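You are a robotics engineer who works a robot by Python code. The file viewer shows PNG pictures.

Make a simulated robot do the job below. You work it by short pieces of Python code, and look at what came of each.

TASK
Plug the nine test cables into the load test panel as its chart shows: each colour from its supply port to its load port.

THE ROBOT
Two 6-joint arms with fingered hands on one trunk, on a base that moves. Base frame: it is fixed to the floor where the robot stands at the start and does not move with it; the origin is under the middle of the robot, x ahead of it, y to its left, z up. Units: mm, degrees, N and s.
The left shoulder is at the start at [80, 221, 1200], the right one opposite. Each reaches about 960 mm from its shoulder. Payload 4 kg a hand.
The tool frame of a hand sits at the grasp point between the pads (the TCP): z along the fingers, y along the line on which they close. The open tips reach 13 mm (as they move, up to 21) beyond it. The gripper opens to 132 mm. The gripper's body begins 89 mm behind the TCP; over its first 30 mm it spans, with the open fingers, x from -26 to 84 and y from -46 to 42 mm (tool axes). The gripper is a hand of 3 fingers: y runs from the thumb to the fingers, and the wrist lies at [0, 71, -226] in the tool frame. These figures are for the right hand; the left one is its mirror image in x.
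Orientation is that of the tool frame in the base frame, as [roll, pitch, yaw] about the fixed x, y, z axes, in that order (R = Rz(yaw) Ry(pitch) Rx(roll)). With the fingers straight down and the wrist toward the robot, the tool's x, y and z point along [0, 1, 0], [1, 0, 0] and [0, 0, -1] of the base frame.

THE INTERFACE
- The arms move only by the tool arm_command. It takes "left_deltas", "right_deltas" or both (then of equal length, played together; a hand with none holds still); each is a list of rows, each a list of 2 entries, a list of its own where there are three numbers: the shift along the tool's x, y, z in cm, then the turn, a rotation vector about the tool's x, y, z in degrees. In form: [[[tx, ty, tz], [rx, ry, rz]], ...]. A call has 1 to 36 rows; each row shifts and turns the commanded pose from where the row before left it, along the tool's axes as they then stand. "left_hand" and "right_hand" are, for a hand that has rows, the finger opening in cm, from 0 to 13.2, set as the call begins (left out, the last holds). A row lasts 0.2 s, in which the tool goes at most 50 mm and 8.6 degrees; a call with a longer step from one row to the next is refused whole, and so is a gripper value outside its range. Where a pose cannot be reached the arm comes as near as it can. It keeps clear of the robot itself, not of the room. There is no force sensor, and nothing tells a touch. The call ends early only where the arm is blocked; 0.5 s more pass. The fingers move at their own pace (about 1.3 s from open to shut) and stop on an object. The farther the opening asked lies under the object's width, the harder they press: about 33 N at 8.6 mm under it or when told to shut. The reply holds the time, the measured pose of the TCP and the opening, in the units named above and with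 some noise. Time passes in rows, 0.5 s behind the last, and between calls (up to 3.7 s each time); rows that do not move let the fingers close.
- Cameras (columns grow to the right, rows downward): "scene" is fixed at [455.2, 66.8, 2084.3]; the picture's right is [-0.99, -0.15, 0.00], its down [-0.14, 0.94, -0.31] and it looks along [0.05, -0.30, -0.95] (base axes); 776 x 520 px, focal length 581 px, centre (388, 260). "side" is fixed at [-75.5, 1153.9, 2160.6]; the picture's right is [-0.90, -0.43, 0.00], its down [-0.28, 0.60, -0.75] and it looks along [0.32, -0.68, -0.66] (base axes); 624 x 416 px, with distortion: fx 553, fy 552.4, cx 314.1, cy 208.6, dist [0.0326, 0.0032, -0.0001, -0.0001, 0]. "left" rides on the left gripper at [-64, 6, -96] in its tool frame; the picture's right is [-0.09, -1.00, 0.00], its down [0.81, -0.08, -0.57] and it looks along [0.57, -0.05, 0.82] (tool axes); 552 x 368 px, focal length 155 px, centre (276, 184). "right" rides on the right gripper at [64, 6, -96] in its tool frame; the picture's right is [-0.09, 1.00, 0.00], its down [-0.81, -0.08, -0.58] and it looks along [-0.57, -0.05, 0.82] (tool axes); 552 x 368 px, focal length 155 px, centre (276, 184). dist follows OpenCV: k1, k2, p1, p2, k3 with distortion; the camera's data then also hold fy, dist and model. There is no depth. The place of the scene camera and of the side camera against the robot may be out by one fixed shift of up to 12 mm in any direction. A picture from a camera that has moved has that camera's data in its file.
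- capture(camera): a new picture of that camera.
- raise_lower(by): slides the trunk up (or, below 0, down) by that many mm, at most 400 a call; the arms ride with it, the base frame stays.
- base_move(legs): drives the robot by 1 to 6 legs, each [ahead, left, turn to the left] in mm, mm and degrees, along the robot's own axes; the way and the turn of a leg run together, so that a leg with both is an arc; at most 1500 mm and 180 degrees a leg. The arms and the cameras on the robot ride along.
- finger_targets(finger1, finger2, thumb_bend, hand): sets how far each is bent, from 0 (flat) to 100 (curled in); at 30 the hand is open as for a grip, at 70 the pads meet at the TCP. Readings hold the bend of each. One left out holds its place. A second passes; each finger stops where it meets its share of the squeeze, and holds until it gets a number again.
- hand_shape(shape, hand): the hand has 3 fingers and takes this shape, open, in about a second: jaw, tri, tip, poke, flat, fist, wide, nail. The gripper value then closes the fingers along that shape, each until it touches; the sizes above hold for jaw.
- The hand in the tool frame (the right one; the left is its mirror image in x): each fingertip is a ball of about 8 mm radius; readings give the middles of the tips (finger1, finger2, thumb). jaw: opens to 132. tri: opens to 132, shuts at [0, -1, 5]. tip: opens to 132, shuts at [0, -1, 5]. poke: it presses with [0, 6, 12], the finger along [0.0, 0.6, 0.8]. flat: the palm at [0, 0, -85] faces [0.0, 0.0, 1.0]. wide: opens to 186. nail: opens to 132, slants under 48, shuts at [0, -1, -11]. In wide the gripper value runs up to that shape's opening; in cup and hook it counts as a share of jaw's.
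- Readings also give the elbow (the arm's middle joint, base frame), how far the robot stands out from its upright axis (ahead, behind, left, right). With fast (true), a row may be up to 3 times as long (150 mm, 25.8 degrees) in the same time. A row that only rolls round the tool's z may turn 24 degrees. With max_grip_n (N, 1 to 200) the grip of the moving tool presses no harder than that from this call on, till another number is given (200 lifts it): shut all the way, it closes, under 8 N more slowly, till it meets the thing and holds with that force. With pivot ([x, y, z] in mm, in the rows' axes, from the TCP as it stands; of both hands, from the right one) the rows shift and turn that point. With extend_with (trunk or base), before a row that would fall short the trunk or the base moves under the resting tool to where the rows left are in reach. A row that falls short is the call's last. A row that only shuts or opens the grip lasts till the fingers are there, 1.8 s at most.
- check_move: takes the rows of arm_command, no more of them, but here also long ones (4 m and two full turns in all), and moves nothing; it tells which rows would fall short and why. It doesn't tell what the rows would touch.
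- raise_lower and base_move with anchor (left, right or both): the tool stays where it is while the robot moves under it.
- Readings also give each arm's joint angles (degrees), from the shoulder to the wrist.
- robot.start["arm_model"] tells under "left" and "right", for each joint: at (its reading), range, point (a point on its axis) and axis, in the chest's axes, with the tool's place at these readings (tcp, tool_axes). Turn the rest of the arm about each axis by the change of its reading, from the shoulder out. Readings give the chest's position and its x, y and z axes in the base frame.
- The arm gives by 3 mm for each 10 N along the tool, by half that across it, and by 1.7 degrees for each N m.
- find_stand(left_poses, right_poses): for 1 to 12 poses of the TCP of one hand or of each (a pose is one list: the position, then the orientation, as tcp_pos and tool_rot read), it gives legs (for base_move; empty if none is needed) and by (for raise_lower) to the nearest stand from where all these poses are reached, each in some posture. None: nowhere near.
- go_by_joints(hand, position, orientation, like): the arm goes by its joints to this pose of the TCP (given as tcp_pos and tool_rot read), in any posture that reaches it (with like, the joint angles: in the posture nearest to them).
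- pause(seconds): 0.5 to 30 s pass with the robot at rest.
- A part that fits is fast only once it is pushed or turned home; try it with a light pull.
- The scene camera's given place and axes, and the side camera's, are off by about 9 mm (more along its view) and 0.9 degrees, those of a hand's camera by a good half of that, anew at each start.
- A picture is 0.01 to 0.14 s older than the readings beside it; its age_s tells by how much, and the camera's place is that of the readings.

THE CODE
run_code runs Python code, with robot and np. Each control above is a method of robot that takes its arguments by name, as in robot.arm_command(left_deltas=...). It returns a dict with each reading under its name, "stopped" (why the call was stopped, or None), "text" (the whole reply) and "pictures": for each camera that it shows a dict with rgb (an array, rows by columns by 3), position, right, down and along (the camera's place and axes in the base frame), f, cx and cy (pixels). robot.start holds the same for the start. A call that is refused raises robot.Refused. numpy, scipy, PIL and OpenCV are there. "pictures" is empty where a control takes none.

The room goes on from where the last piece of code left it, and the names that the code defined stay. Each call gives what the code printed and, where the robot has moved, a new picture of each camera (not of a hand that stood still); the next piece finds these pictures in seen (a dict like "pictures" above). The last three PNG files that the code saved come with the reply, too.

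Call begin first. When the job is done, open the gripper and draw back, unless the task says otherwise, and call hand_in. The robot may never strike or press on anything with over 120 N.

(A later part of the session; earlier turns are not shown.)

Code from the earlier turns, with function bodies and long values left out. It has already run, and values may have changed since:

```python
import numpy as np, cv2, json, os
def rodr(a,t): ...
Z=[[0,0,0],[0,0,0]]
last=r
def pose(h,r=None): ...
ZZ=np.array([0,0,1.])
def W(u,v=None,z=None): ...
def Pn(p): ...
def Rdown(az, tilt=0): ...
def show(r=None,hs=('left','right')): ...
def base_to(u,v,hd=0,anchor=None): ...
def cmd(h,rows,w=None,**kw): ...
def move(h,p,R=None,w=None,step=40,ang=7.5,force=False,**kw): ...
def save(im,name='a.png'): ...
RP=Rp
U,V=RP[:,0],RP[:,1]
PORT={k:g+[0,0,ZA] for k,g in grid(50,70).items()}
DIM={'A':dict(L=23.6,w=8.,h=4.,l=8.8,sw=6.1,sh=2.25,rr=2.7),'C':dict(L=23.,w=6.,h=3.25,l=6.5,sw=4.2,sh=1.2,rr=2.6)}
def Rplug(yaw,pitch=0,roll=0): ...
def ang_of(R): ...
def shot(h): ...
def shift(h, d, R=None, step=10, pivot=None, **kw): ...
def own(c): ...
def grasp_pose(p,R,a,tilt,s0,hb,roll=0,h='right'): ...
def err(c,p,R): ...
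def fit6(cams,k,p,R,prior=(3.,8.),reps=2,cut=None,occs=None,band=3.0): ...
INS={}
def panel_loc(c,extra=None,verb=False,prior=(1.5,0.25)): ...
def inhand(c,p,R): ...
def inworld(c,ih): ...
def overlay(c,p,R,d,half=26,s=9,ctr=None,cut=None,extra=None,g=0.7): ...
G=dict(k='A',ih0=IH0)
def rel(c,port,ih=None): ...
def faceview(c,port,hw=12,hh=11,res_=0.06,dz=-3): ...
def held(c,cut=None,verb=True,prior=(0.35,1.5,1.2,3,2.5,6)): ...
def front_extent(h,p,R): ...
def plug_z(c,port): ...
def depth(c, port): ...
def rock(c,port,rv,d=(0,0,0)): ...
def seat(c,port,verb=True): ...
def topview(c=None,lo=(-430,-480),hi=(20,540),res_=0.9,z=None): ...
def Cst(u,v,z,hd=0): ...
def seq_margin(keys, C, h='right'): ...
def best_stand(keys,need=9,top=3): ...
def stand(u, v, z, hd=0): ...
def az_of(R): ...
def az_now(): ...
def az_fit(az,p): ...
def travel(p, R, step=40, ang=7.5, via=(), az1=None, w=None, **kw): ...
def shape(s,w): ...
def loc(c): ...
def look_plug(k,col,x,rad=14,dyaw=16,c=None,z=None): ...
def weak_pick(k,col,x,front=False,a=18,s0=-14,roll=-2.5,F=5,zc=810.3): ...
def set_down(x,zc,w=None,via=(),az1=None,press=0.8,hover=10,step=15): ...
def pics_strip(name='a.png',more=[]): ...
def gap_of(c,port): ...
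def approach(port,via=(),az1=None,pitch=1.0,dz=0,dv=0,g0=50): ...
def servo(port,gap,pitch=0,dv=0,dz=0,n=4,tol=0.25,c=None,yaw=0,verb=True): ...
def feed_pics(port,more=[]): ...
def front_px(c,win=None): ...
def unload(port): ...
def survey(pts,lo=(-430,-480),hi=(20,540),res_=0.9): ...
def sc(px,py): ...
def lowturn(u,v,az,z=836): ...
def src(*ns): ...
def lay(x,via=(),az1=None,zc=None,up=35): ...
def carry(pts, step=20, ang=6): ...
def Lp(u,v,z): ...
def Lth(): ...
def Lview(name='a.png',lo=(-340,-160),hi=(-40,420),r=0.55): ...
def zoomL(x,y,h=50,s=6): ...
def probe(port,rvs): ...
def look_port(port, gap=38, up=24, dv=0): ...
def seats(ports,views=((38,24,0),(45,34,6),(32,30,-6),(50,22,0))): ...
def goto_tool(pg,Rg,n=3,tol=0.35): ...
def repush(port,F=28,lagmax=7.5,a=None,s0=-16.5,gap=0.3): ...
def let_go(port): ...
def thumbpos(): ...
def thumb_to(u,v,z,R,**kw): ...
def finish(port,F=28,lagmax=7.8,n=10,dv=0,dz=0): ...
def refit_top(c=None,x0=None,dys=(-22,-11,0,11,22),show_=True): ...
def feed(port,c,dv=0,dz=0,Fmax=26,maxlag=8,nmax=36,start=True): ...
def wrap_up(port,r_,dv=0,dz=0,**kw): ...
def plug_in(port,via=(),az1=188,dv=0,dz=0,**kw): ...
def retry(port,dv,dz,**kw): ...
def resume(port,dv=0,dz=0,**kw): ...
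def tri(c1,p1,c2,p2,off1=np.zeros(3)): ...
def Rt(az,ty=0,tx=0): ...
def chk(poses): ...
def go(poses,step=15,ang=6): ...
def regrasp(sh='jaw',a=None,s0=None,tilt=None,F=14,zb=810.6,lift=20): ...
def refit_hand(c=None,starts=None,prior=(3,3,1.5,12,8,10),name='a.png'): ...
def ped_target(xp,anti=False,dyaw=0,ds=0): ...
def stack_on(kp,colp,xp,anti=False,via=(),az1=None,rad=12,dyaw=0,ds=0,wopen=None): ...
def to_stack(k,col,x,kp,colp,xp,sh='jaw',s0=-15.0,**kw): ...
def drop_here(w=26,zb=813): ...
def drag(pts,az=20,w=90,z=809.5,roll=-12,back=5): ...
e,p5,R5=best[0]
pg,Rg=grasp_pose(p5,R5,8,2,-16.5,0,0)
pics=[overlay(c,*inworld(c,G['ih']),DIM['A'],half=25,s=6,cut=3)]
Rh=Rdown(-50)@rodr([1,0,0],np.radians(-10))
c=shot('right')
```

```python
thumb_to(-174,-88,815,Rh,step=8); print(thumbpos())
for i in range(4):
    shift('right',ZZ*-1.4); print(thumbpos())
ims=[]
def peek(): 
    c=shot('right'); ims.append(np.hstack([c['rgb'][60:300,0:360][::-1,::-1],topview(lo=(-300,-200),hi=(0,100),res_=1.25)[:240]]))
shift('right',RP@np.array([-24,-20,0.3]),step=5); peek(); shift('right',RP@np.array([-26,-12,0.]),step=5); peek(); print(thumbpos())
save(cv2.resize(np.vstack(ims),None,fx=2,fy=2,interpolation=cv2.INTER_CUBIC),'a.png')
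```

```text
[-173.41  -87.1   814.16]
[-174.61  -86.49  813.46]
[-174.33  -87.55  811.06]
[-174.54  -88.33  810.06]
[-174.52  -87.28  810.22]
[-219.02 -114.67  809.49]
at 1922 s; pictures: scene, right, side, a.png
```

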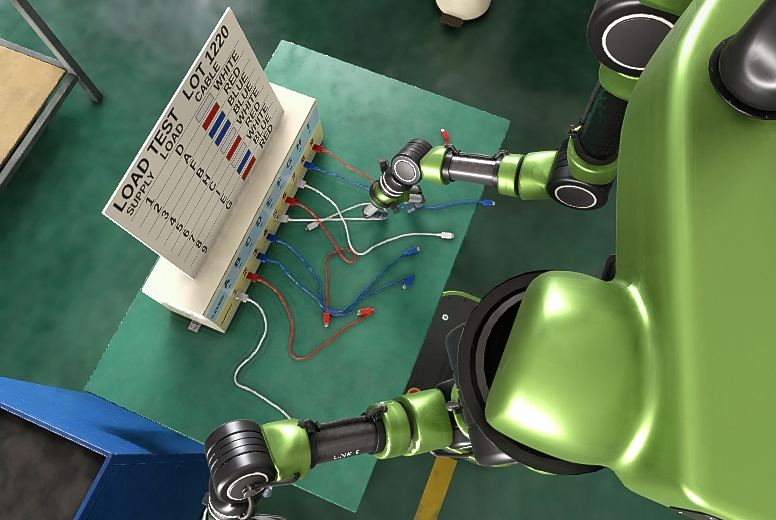

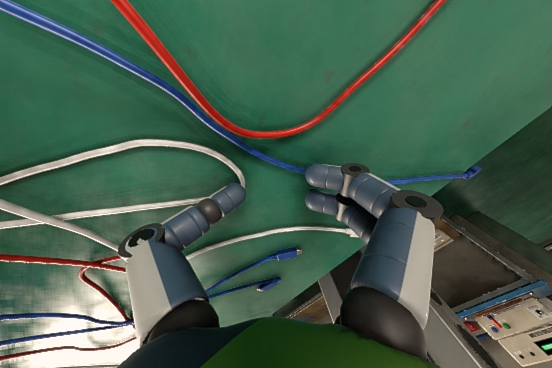

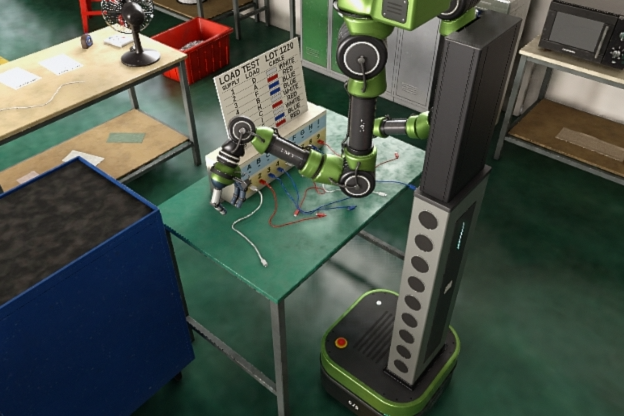

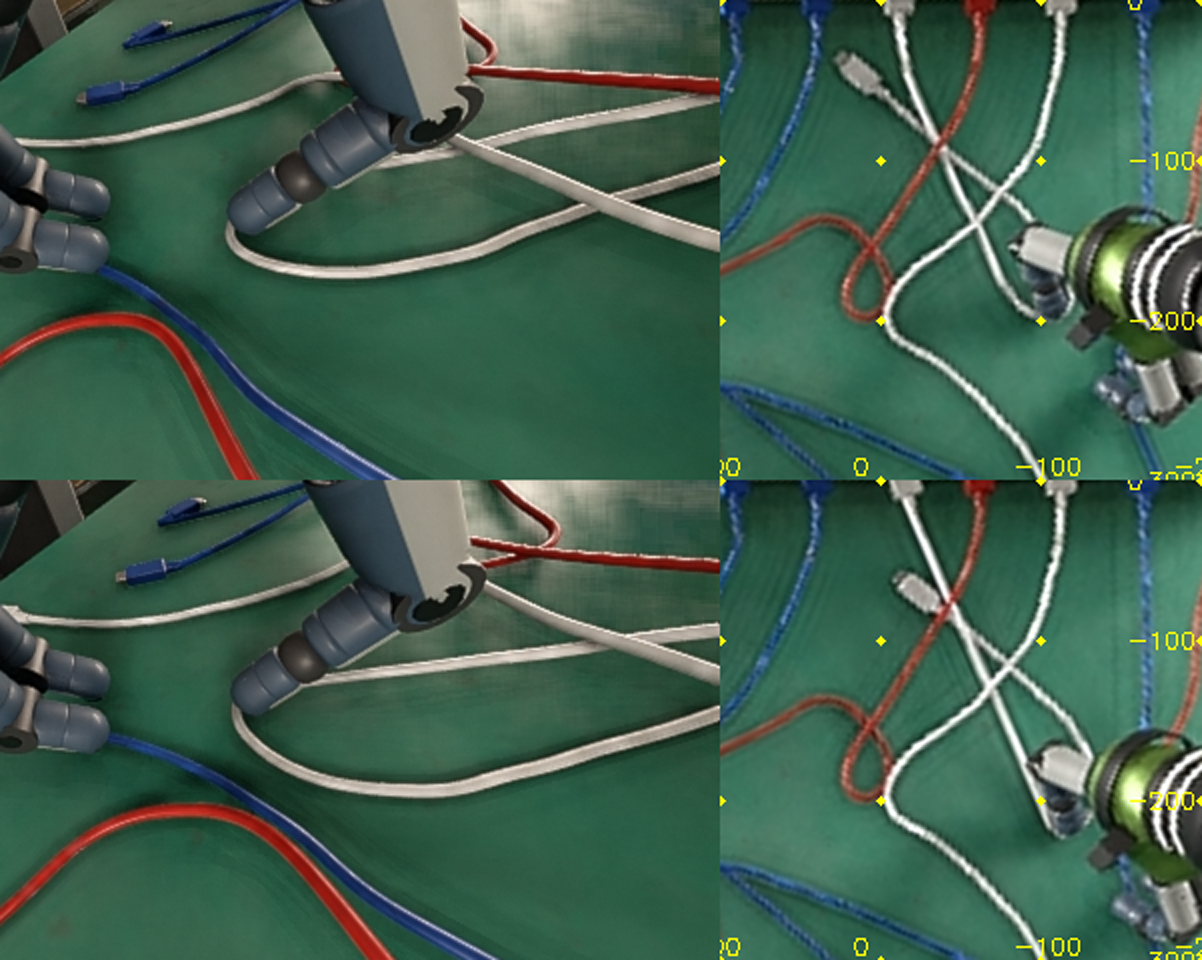

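```python
shift('right',RP@np.array([14,8,1.5]),step=6); shift('right',ZZ*45,step=15); c=shot('right'); save(topview(c,lo=(-280,-220),hi=(0,60),res_=0.45),'a.png'); save(topview(lo=(-330,-250),hi=(20,150),res_=0.5),'b.png')
```

```text
at 1927 s; pictures: scene, right, side, a.png, b.png
```

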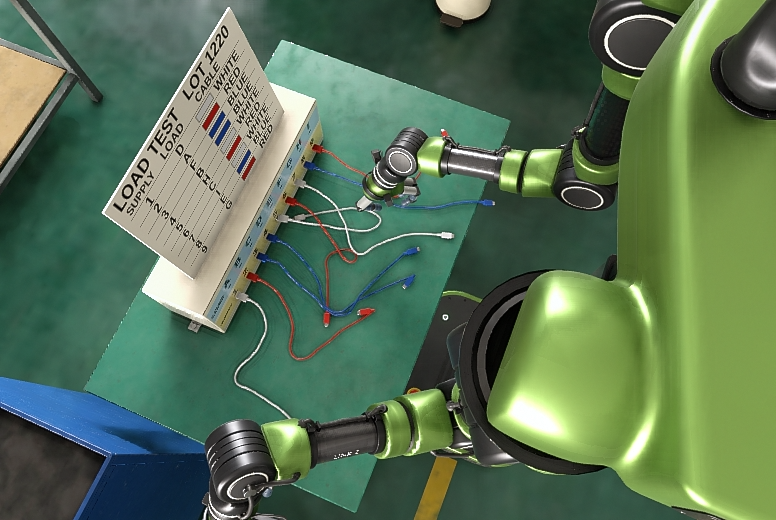

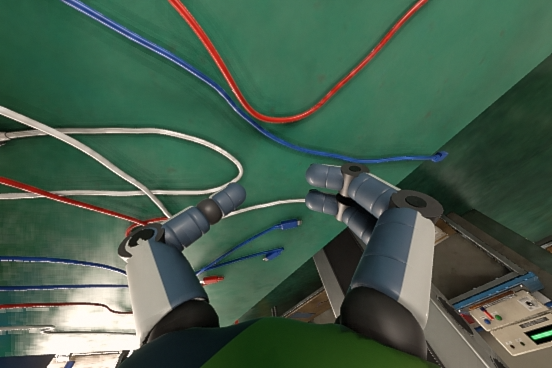

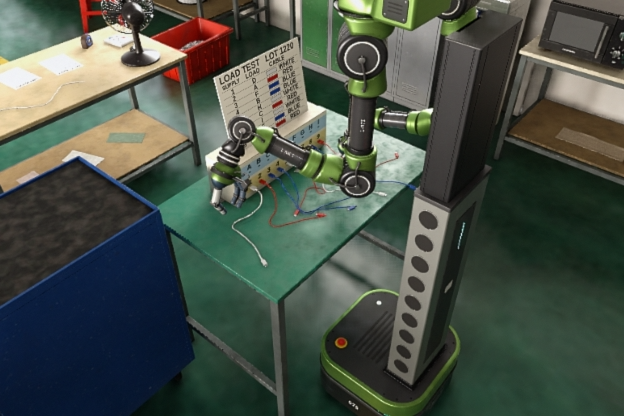

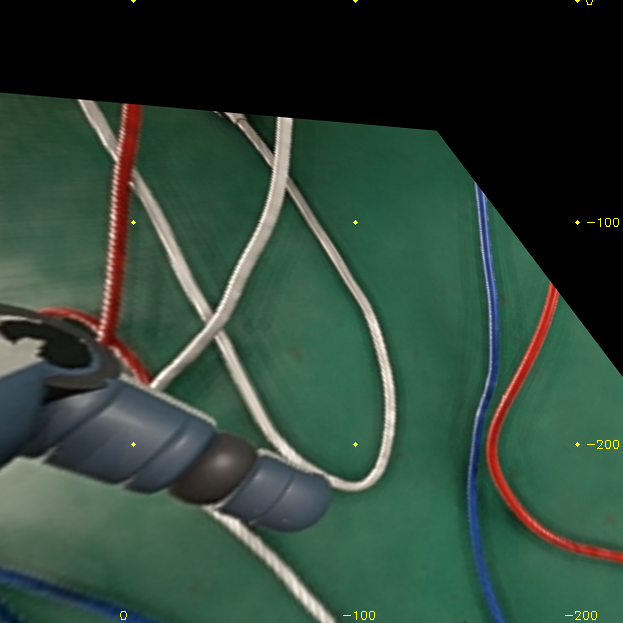

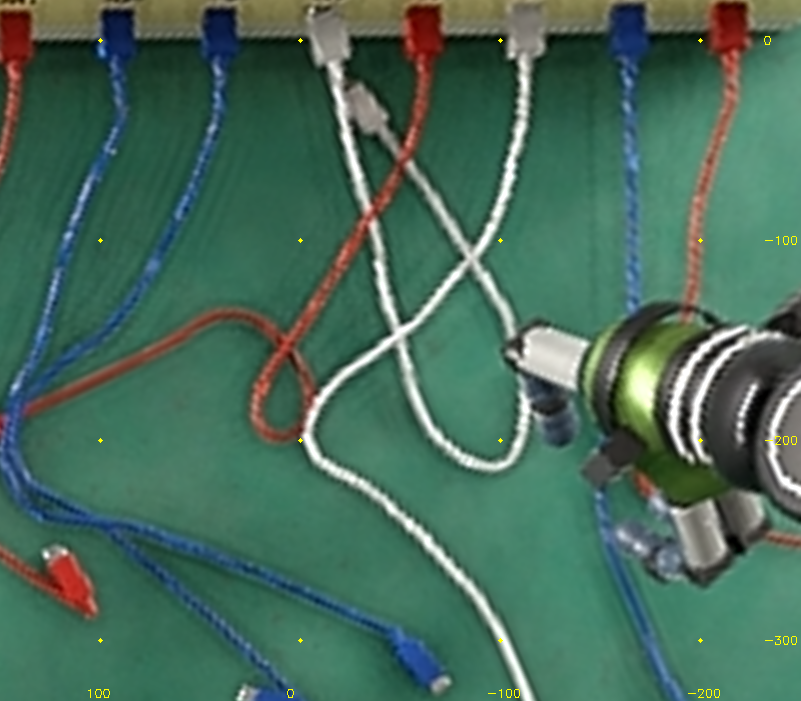

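```python
def pinch_cord(u,v,az,F=4,w=20):
    R=Rdown(az); p=W(u,v,0); p[2]=810.3+12.0
    shape('nail',w); p0=pose('right')[0]; pg=p-ZZ*23.5  # TCP
    travel(np.r_[pg[:2],max(p0[2],835)],R,az1=az); move('right',pg+ZZ*25,R); return pg,R
pg,R=pinch_cord(-148,-106,22); c=shot('right'); im=topview(c,lo=(-220,-170),hi=(-80,-30),res_=0.25,z=802); cv2.circle(im,(int((-30+106)/0.25),int((-80+148)/0.25)),6,(0,255,255),1); save(im,'a.png'); show()
```

```text
t 1932.0 stopped None base [205.0, -195.1, -14.8] chest [207.8, -196.5, 1586.3]
  left panel [-268.44  528.5  1117.1 ] rot [-179.8, 0.5, -16.0] w 29.5 q [35.2, -7.4, 0.0, 126.4, -31.6, -92.3, -135.2]
  right panel [-148.06 -106.01  824.  ] rot [180.0, 0.0, 7.4] w 20.2 q [1.3, 10.3, 0.0, 55.7, 36.2, -85.6, 57.0]
at 1932 s; pictures: scene, right, side, a.png
```

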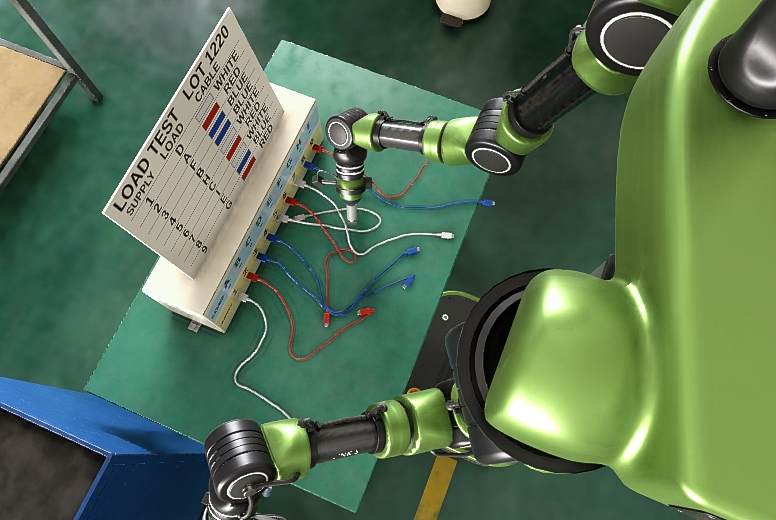

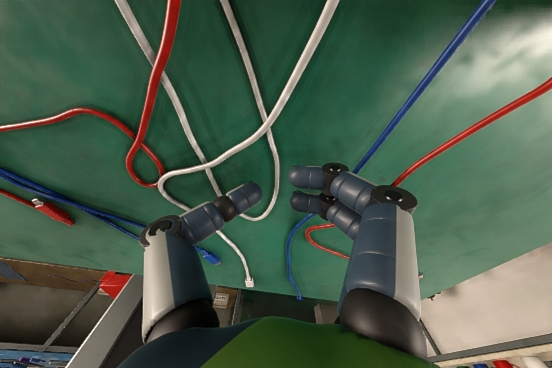

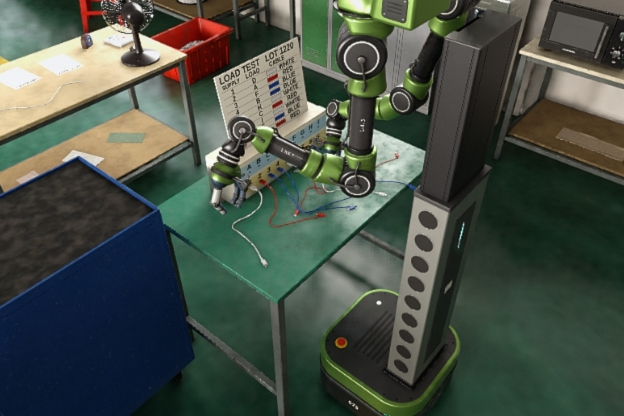

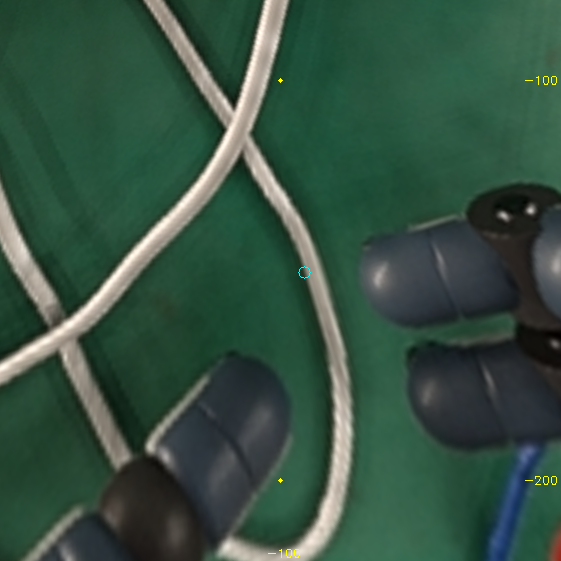

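```python
R=Rdown(18); move('right',W(-149,-109,803),R,step=8); shift('right',ZZ*-4.8,step=3); print(thumbpos())
cmd('right',[Z],w=0,max_grip_n=4); print(last['right_grip_width']); ims=[]
shift('right',ZZ*2); shift('right',RP@np.array([-40,-10,0.]),step=7); peek(); shift('right',RP@np.array([-45,-8,0.]),step=7); peek(); print(last['right_grip_width'],thumbpos())
save(cv2.resize(np.vstack(ims),None,fx=2,fy=2,interpolation=cv2.INTER_CUBIC),'a.png')
```

```text
[-152.7   -91.13  809.5 ]
0.0
0.0 [-236.05 -121.37  811.37]
at 1940 s; pictures: scene, right, side, a.png
```

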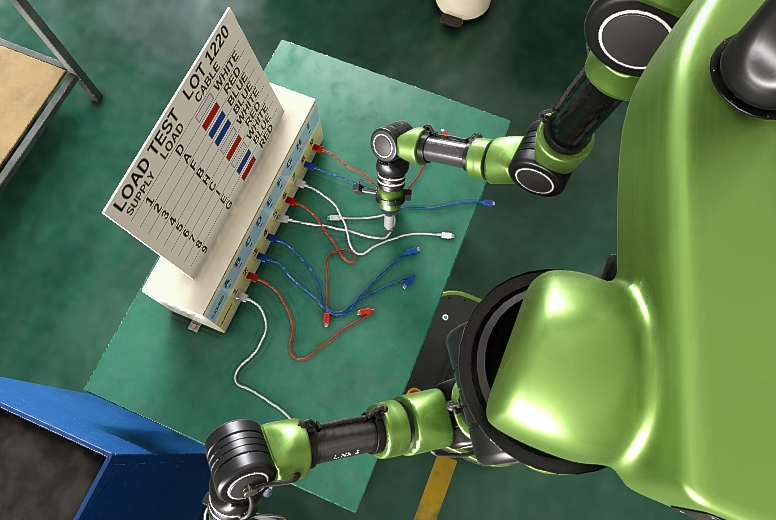

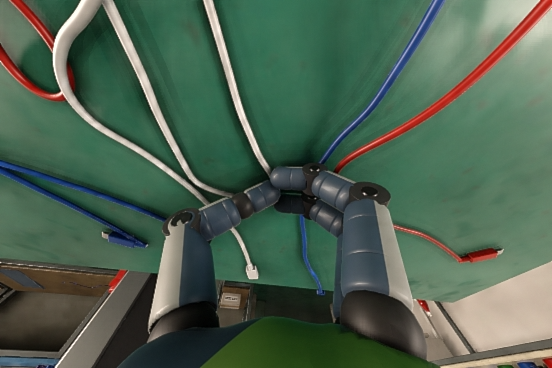

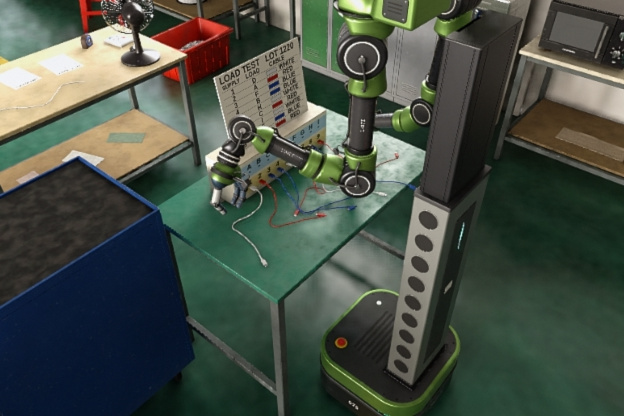

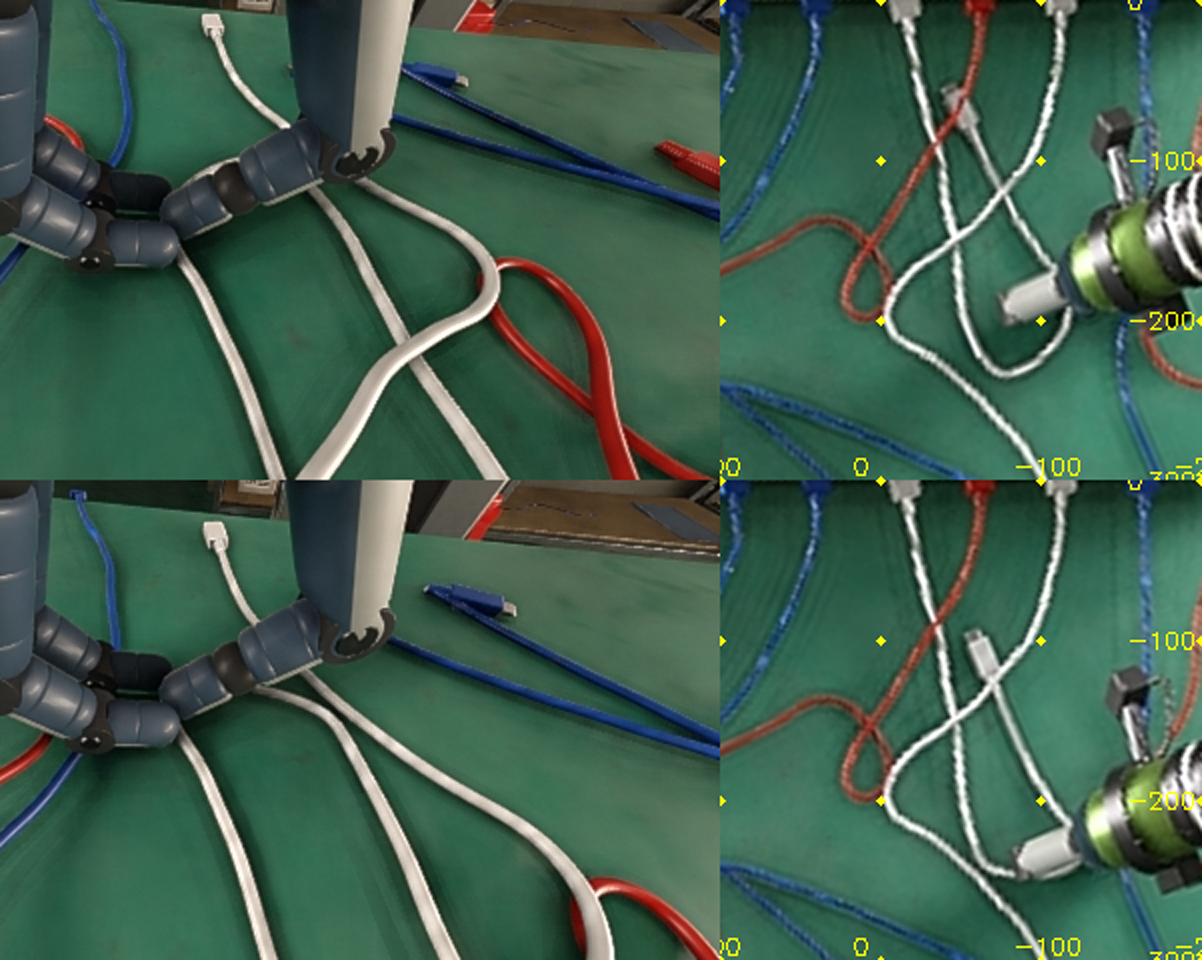

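```python
shift('right',RP@np.array([-38,-2,0.]),step=7); cmd('right',[Z],w=20,max_grip_n=30); shift('right',ZZ*30,step=10)
move('right',W(-205,-100,832),Rdown(20)); c=shot('right'); save(topview(c,lo=(-340,-200),hi=(-100,20),res_=0.35,z=802),'a.png')
```

```text
at 1945 s; pictures: scene, right, side, a.png
```

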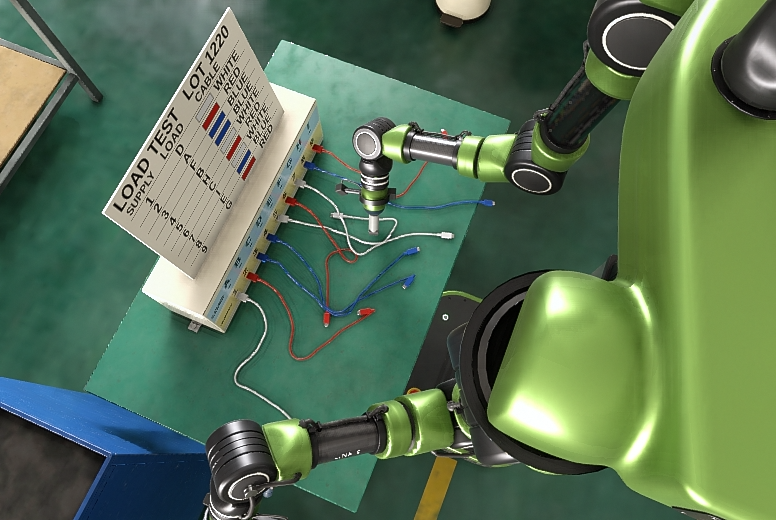

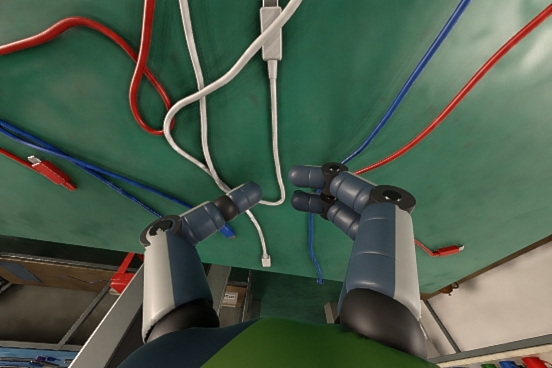

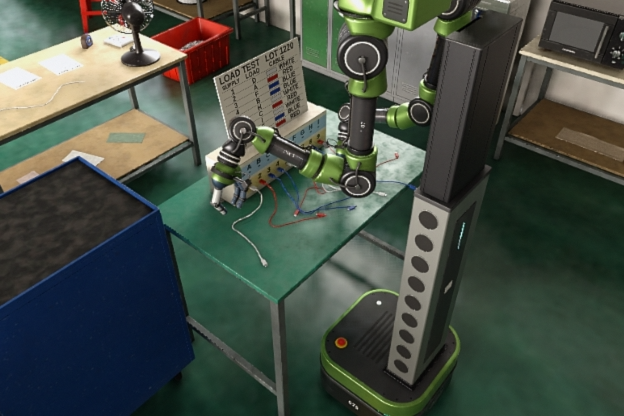

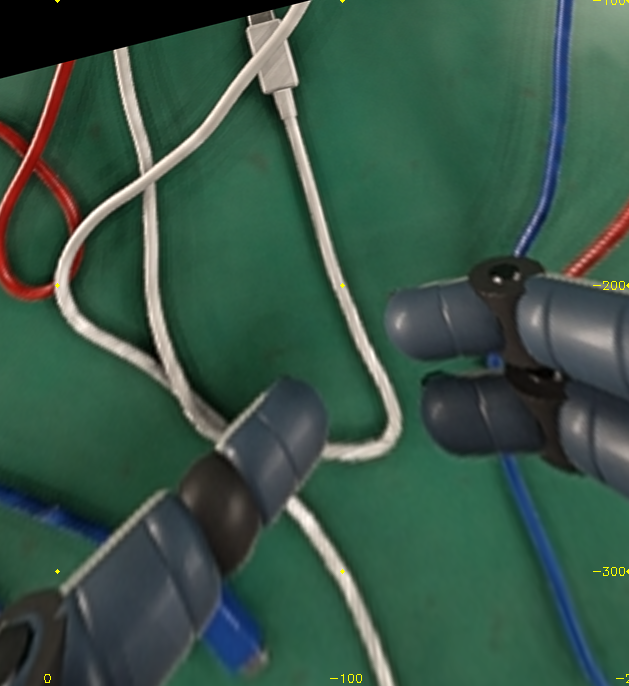

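```python
def pinch_drag(u,v,az,moves,F=4):
    R=Rdown(az); shape('nail',20); travel(W(u,v,828),R,az1=az); move('right',W(u,v,803),R,step=8); shift('right',ZZ*-4.8,step=3)
    cmd('right',[Z],w=0,max_grip_n=F); shift('right',ZZ*2)
    for m in moves: shift('right',RP@np.r_[np.array(m,float),0.],step=7)
    cmd('right',[Z],w=20,max_grip_n=30); shift('right',ZZ*32,step=10)
pinch_drag(-168,-91,16,[(-40,-18),(-45,-18)])
move('right',W(-250,-115,845),Rdown(20)); c=shot('right'); save(topview(c,lo=(-400,-240),hi=(-140,40),res_=0.4,z=802),'a.png')
```

```text
at 1958 s; pictures: scene, right, side, a.png
```

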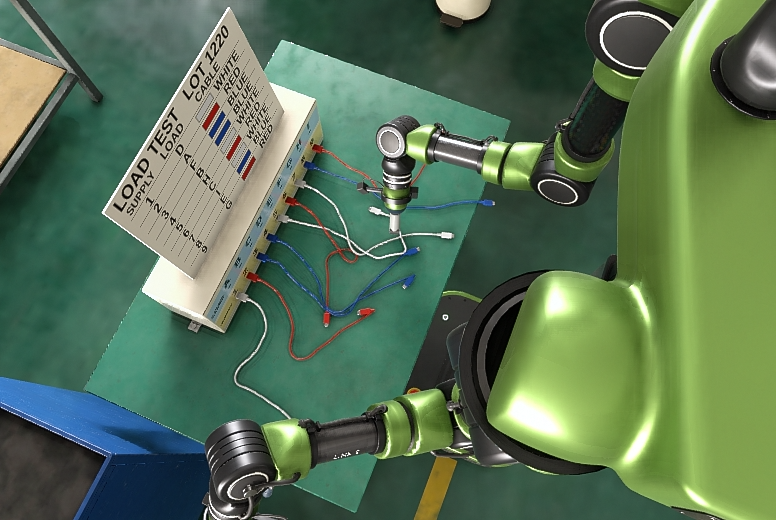

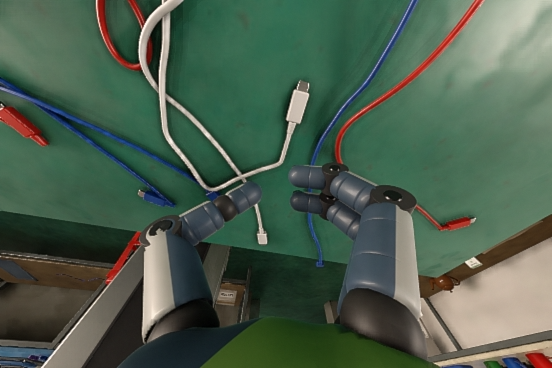

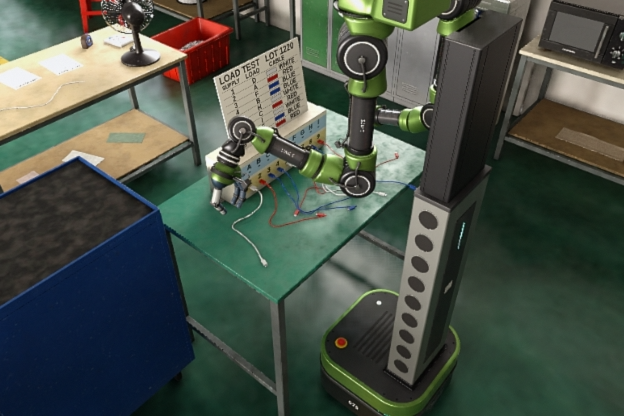

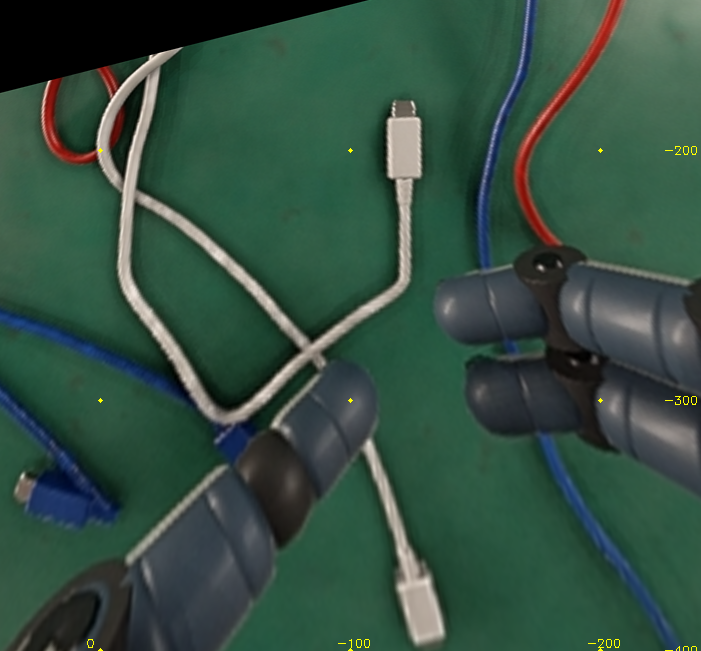

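```python
shape('jaw',22); travel(W(-200,-60,880),Rdown(186),via=[(W(-260,-110,838),40),(W(-260,-110,836),170)],az1=186); base_to(-560,60)
def pose_in_port(port,views=((50,26,0),(44,36,8),(40,30,-10)),yaws=(0,10),gaps=(0.5,3)):
    k='A' if port.isdigit() else 'C'; cs=[look_port(port,*v) for v in views]; best=[]
    for g in gaps:
        for yw in yaws:
            p,R,x,e=fit6(cs,k,W(PORT[port]+[-g,0,0]),Rplug(yw),prior=(3,1.5,0.6,6,6,8),occs=[own(q) for q in cs],cut=g,reps=2); best.append((e,p,R))
    e,p,R=min(best,key=lambda t:t[0]); print(port,'%.2f'%e,Pn(p)-PORT[port],ang_of(R)); G['ppics']=[overlay(q,p,R,DIM[k],half=25,s=5,cut=max(0.3,-(Pn(p)-PORT[port])[0])) for q in cs]; return p,R
p5,R5=pose_in_port('5'); a=G['ppics'][0]; p7,R7=pose_in_port('7'); b=G['ppics'][0]; p8,R8=pose_in_port('8'); save(np.hstack([a,b,G['ppics'][0]]),'a.png')
```

```text
5 0.76 [-2.94 -0.87  0.69] [10.41  3.78 -0.29]
7 0.74 [-0.7   0.09  0.19] [-1.01 -0.29 -1.22]
8 0.68 [-1.74  0.45  1.17] [3.48 6.46 1.19]
at 1978 s; pictures: scene, right, left, side, a.png
```

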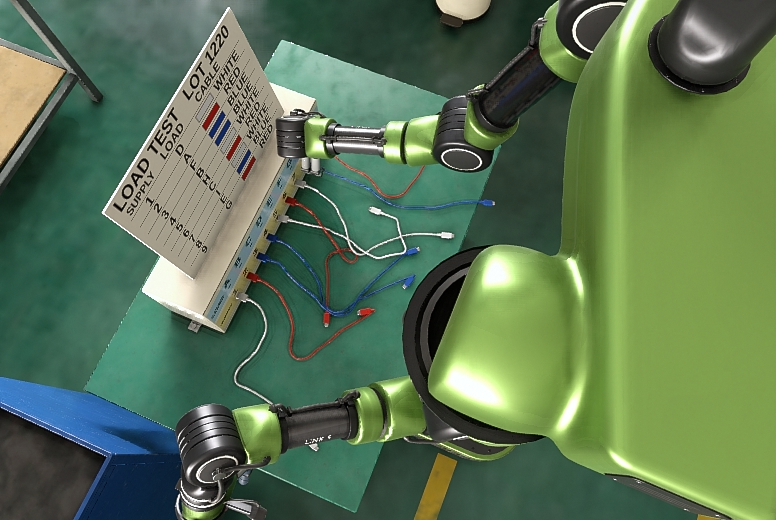

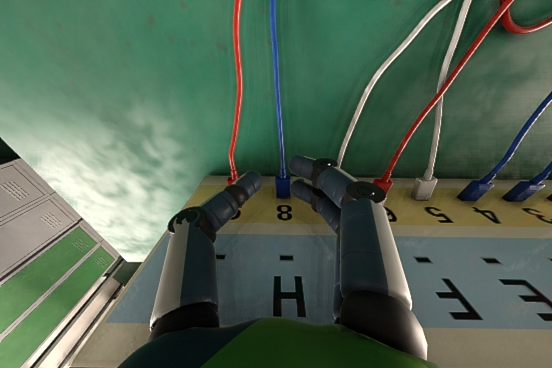

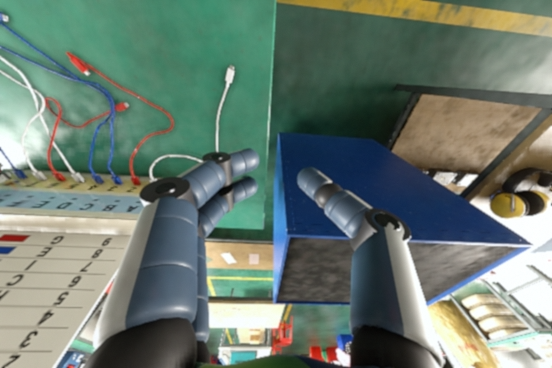

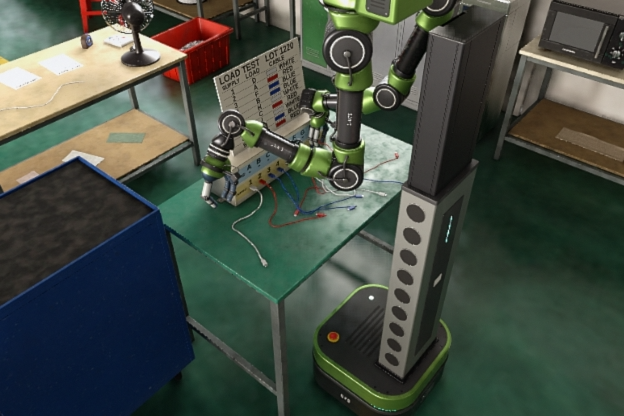

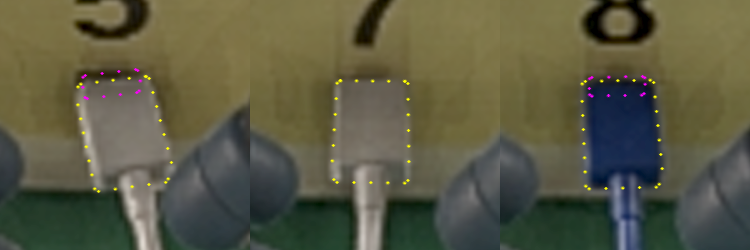

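```python
def reseat(port,p,R,col=None,F=None,lagmax=7.8,n=8,dz=0.):
    k='A' if port.isdigit() else 'C'; col=col or INS[port]; a=(9 if k=='A' else 12); F=F or 26; l=DIM[k]['l']
    pg,Rg=grasp_pose(p,R,a,3,-16.5,dz,0); fe=front_extent('right',pg,Rg)
    travel(pg+ZZ*26-U*10,Rg,az1=az_of(Rg)%360,step=25); shape('jaw',24 if k=='A' else 20); c=goto_tool(pg+ZZ*12-U*2,Rg,1); c=goto_tool(pg,Rg); e_=err(c,pg,Rg)
    cmd('right',[Z,Z],w=0,max_grip_n=8); cmd('right',[Z,Z],max_grip_n=F-4); c1=panel_loc(shot('right'))
    G.clear(); G.update(k=k,col=col,ih=inhand(c1,p,R),pitch=0,front=False,flast=-0.4); G['fit']=G['ih0']=G['ih']; c=c1; r_=rel(c,port); print('reseat',port,'err',e_[:3],'w',last['right_grip_width'],r_,'front',fe.max().round(1))
    m=int(np.ceil(np.abs(r_[3:]).max()/4.5)) if np.abs(r_[3:]).max()>1.5 else 0
    for i in range(m):
        f=1/(m-i); rock(c,port,(-r_[5]*f,r_[4]*f,-r_[3]*f),(0,-0.3*r_[1],-0.3*r_[2])); cmd('right',[Z]); c=panel_loc(shot('right')); r_=rel(c,port)
    G['f0']=float(np.clip(front_px(c),-1.2,0.3)); G['flast']=G['f0']; G['ucmd']=r_[0]; G['fp']=[c]; G['firm']=True; G['gaps']=[]; G['c']=c; cmd('right',[Z],max_grip_n=F)
    res=feed(port,c,start=False,Fmax=F,maxlag=lagmax+0.2)
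    if res=='home': finish(port,F=F+2,lagmax=lagmax,n=n); let_go(port)
    return res
print(reseat('8',p8,R8)); print(reseat('7',p7,R7)); print(reseat('5',p5,R5))
for pt in '56789': pose_in_port(pt,views=((50,26,0),(42,34,6)),yaws=(0,),gaps=(0.3,))
```

```text
reseat 8 err [-0.31  0.13 -0.07] w 8.6 [6.79 0.97 2.13 3.48 6.46 1.19] front -9.1
[7.0 0.3 0.6 g1.1 f-0.1 L1.0] [7.0 0.1 0.3 g1.3 f-0.0 L1.9] [7.2 -0.1 -0.3 g1.3 f0.3 L2.7] [7.2 -0.2 -0.1 g1.3 f0.1 L3.7] [7.6 -0.5 -0.0 g1.0 f-0.0 L4.3] r[8.3 -0.8 -0.3 g0.8 f-0.2 L4.6] r[8.6 -0.3 -0.7 g0.7 f-0.1 L5.3]
  8 home 7 w 9.0
  finish [8.6 g0.5 f-0.0 L6.5] [8.7 g0.6 f-0.3 L7.6] [8.6 g0.8 f-0.8 L7.9] [8.8 g0.7 f-0.3 L7.7] [9.0 g0.6 f-0.9 L7.6] [9.0 g0.5 f-1.0 L7.8] [9.1 g0.5 f-0.9 L7.7] [9.0 g0.6 f-1.0 L7.9] w 8.8
seat 8 [ 0.18  0.14 -0.04] [-0.62 -0.25 -0.26] 0.63
home
reseat 7 err [ 0.26  0.1  -0.22] w 10.2 [ 7.89 -0.06  0.15 -1.01 -0.29 -1.22] front -0.4
[8.0 -0.1 0.1 g0.4 f0.1 L0.9]
  7 home 1 w 10.1
  finish [8.3 g1.3 f-1.4 L1.8] [8.5 g0.8 f-0.8 L2.8] [8.9 g0.4 f-0.5 L3.6] [9.1 g0.0 f-0.3 L4.6] [9.3 g0.1 f-0.4 L5.6] [9.5 g1.3 f-1.7 L6.6] [9.6 g-0.2 f-0.6 L7.7] [9.7 g0.1 f-0.8 L7.7] w 10.2
seat 7 [-0.08  0.2   0.  ] [-0.63 -0.02 -0.22] 0.68
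home
reseat 5 err [0.11 0.05 0.74] w 11.2 [ 5.5   0.68  1.25 10.41  3.78 -0.29] front -1.0
[5.6 -0.1 -0.2 g2.8 f0.3 L1.0] [5.9 -0.2 -0.3 g2.7 f0.3 L1.8] [5.9 -0.3 -0.5 g2.8 f0.2 L2.7] [6.1 -0.3 -0.2 g2.5 f0.1 L3.6] [6.3 -0.3 -0.6 g2.6 f0.3 L4.4] r[6.5 -0.6 -0.7 g2.5 f0.1 L5.1] r[7.6 -0.3 -0.1 g1.9 f-1.0 L5.0] r[8.3 -0.1 0.7 g0.9 f-1.1 L5.3] r[8.6 -0.2 -0.4 g1.5 f-1.1 L6.1] r[8.7 -0.2 -0.2 g1.3 f-1.4 L6.9] r[9.0 -0.3 -0.8 g1.0 f-0.8 L7.7]
  5 home 11 w 11.2
  finish [9.1 g1.5 f-1.6 L7.6] [9.1 g1.1 f-1.4 L7.8] [9.2 g0.3 f-0.9 L7.7] [9.2 g0.4 f-1.0 L7.8] [9.2 g0.3 f-1.0 L7.8] [9.3 g-0.8 f0.1 L7.8] [9.3 g0.1 f-0.9 L7.7] [9.3 g2.6 f-3.4 L7.8] w 11.2
seat 5 [-0.29  0.16 -0.  ] [-0.03 -0.05 -0.48] 0.78
home
5 0.71 [-0.51  0.02  0.18] [-0.77 -0.85 -2.26]
6 0.74 [-0.2   0.34 -0.2 ] [-0.72 -1.88 -0.75]
7 0.69 [0.11 0.09 0.12] [-1.04 -1.05 -1.66]
8 0.66 [ 0.13  0.35 -0.27] [-0.58 -0.99 -2.66]
9 0.77 [-0.25  0.67  0.12] [ 1.36  0.7  -1.22]
at 2059 s; pictures: scene, right, side
```

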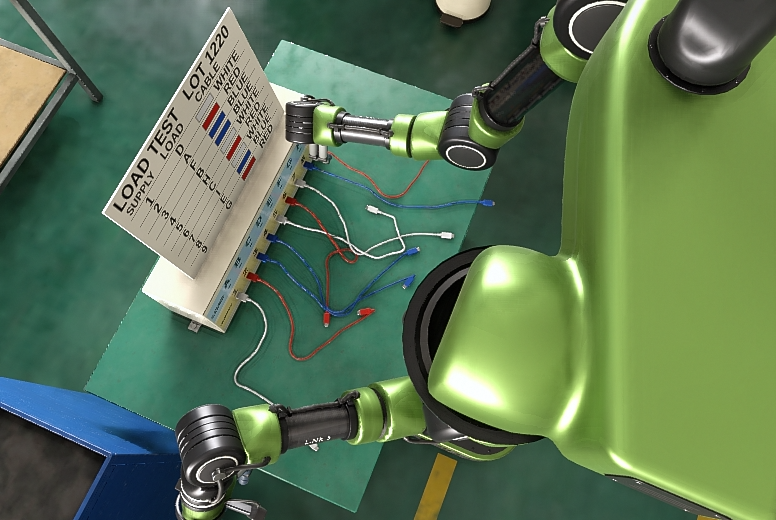

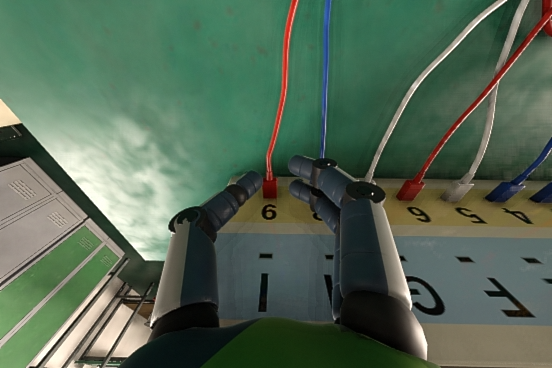

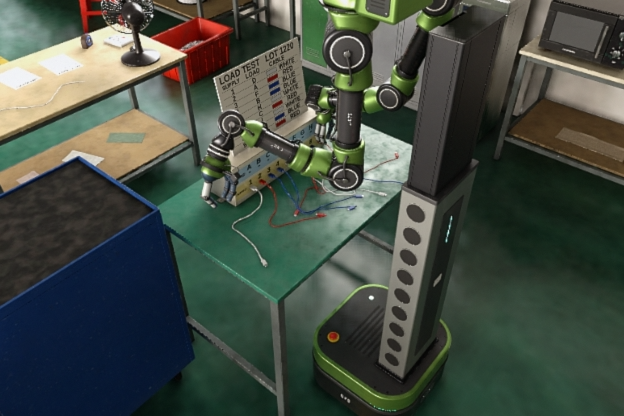

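```python
import types
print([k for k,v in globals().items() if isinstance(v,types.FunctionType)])
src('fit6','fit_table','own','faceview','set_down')
show()
save(topview(),'a.png')
```

```text
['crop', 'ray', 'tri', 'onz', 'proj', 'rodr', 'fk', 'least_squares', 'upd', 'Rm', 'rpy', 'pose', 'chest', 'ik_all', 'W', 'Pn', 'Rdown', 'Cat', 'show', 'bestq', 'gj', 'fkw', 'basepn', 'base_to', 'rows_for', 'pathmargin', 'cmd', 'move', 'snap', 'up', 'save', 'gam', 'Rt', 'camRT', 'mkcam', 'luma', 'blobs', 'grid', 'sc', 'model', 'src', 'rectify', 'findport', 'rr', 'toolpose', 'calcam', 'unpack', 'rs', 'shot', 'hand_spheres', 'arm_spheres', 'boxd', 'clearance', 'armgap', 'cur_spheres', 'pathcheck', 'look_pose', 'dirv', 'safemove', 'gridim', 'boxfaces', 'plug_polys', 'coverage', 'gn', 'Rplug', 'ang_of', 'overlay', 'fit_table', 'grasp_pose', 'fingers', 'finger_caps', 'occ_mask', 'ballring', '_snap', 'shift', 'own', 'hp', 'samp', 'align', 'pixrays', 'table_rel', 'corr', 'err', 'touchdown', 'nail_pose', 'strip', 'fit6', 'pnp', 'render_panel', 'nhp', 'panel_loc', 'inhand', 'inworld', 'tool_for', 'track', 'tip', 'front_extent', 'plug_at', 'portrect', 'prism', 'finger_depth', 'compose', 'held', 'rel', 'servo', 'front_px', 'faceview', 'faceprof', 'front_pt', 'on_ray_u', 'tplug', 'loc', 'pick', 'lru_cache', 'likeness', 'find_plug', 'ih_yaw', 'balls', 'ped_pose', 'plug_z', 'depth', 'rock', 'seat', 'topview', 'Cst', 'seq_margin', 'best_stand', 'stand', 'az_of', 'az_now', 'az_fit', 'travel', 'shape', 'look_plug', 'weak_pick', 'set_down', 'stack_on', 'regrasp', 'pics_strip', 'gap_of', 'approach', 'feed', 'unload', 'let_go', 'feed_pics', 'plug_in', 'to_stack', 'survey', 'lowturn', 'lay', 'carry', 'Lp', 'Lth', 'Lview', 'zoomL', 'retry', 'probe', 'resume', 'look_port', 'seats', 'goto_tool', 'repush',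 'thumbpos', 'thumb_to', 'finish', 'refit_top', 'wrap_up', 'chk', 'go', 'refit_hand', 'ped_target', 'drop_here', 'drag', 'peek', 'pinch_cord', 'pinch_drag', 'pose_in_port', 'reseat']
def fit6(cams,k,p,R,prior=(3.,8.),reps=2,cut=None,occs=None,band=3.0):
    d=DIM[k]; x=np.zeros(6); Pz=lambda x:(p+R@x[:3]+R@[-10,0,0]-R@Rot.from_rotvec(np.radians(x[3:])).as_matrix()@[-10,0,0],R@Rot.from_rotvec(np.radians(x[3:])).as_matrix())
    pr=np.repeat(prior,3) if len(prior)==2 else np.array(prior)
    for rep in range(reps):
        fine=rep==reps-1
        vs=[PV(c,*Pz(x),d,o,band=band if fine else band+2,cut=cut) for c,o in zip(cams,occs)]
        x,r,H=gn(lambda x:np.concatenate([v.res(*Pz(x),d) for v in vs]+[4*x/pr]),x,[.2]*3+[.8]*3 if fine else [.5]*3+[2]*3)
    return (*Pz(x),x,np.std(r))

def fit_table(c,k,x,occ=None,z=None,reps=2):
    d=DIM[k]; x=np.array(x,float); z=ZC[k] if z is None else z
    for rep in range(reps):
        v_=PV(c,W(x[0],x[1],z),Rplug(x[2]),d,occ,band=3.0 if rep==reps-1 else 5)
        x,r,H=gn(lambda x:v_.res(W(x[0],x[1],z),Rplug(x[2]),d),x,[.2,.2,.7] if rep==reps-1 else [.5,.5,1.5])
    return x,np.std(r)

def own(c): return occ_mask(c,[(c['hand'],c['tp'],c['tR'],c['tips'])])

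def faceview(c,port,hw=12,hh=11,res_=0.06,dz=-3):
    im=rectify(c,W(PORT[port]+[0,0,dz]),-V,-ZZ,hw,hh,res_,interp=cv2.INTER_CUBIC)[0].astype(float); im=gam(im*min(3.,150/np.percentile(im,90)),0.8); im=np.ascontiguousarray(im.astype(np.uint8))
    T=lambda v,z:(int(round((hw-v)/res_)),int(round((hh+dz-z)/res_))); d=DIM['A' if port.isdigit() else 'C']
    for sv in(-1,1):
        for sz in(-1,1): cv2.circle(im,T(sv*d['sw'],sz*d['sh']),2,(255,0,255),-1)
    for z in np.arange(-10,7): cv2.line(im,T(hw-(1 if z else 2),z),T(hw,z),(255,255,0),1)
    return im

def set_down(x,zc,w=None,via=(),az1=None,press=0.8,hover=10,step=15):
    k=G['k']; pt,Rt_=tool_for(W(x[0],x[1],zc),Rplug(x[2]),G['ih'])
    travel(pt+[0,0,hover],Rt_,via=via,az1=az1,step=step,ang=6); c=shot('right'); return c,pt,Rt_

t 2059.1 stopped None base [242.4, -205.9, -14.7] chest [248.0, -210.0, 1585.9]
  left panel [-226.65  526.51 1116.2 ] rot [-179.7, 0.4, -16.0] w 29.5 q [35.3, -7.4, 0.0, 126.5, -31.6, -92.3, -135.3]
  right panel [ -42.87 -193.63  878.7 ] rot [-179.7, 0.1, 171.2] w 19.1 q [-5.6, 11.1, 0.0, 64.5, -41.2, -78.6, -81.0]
at 2059 s; pictures: a.png
```

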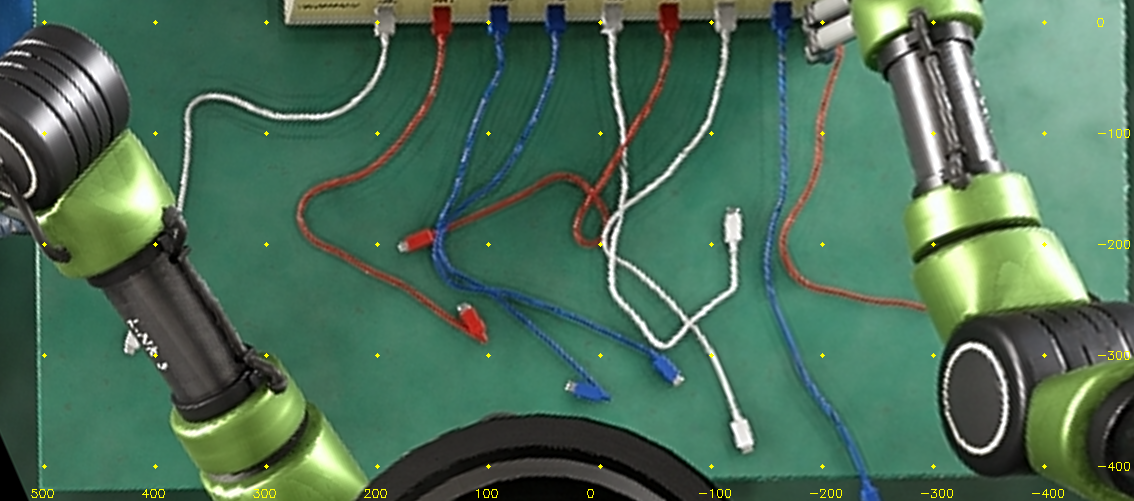

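```python
shift('right',-U*30+ZZ*10,step=20)
ok=weak_pick('C','w',np.array([-187.,-121,0])); print(ok); pics_strip()
```

```text
pick [-178.99 -119.65    1.16] sc 1.27 z 0.1 [0.61 0.16 0.13] w 6.8 6.3 fit [-0.21  0.61 -0.24 -2.18 -2.67  5.09] 0.76
True
at 2071 s; pictures: scene, right, side, a.png
```

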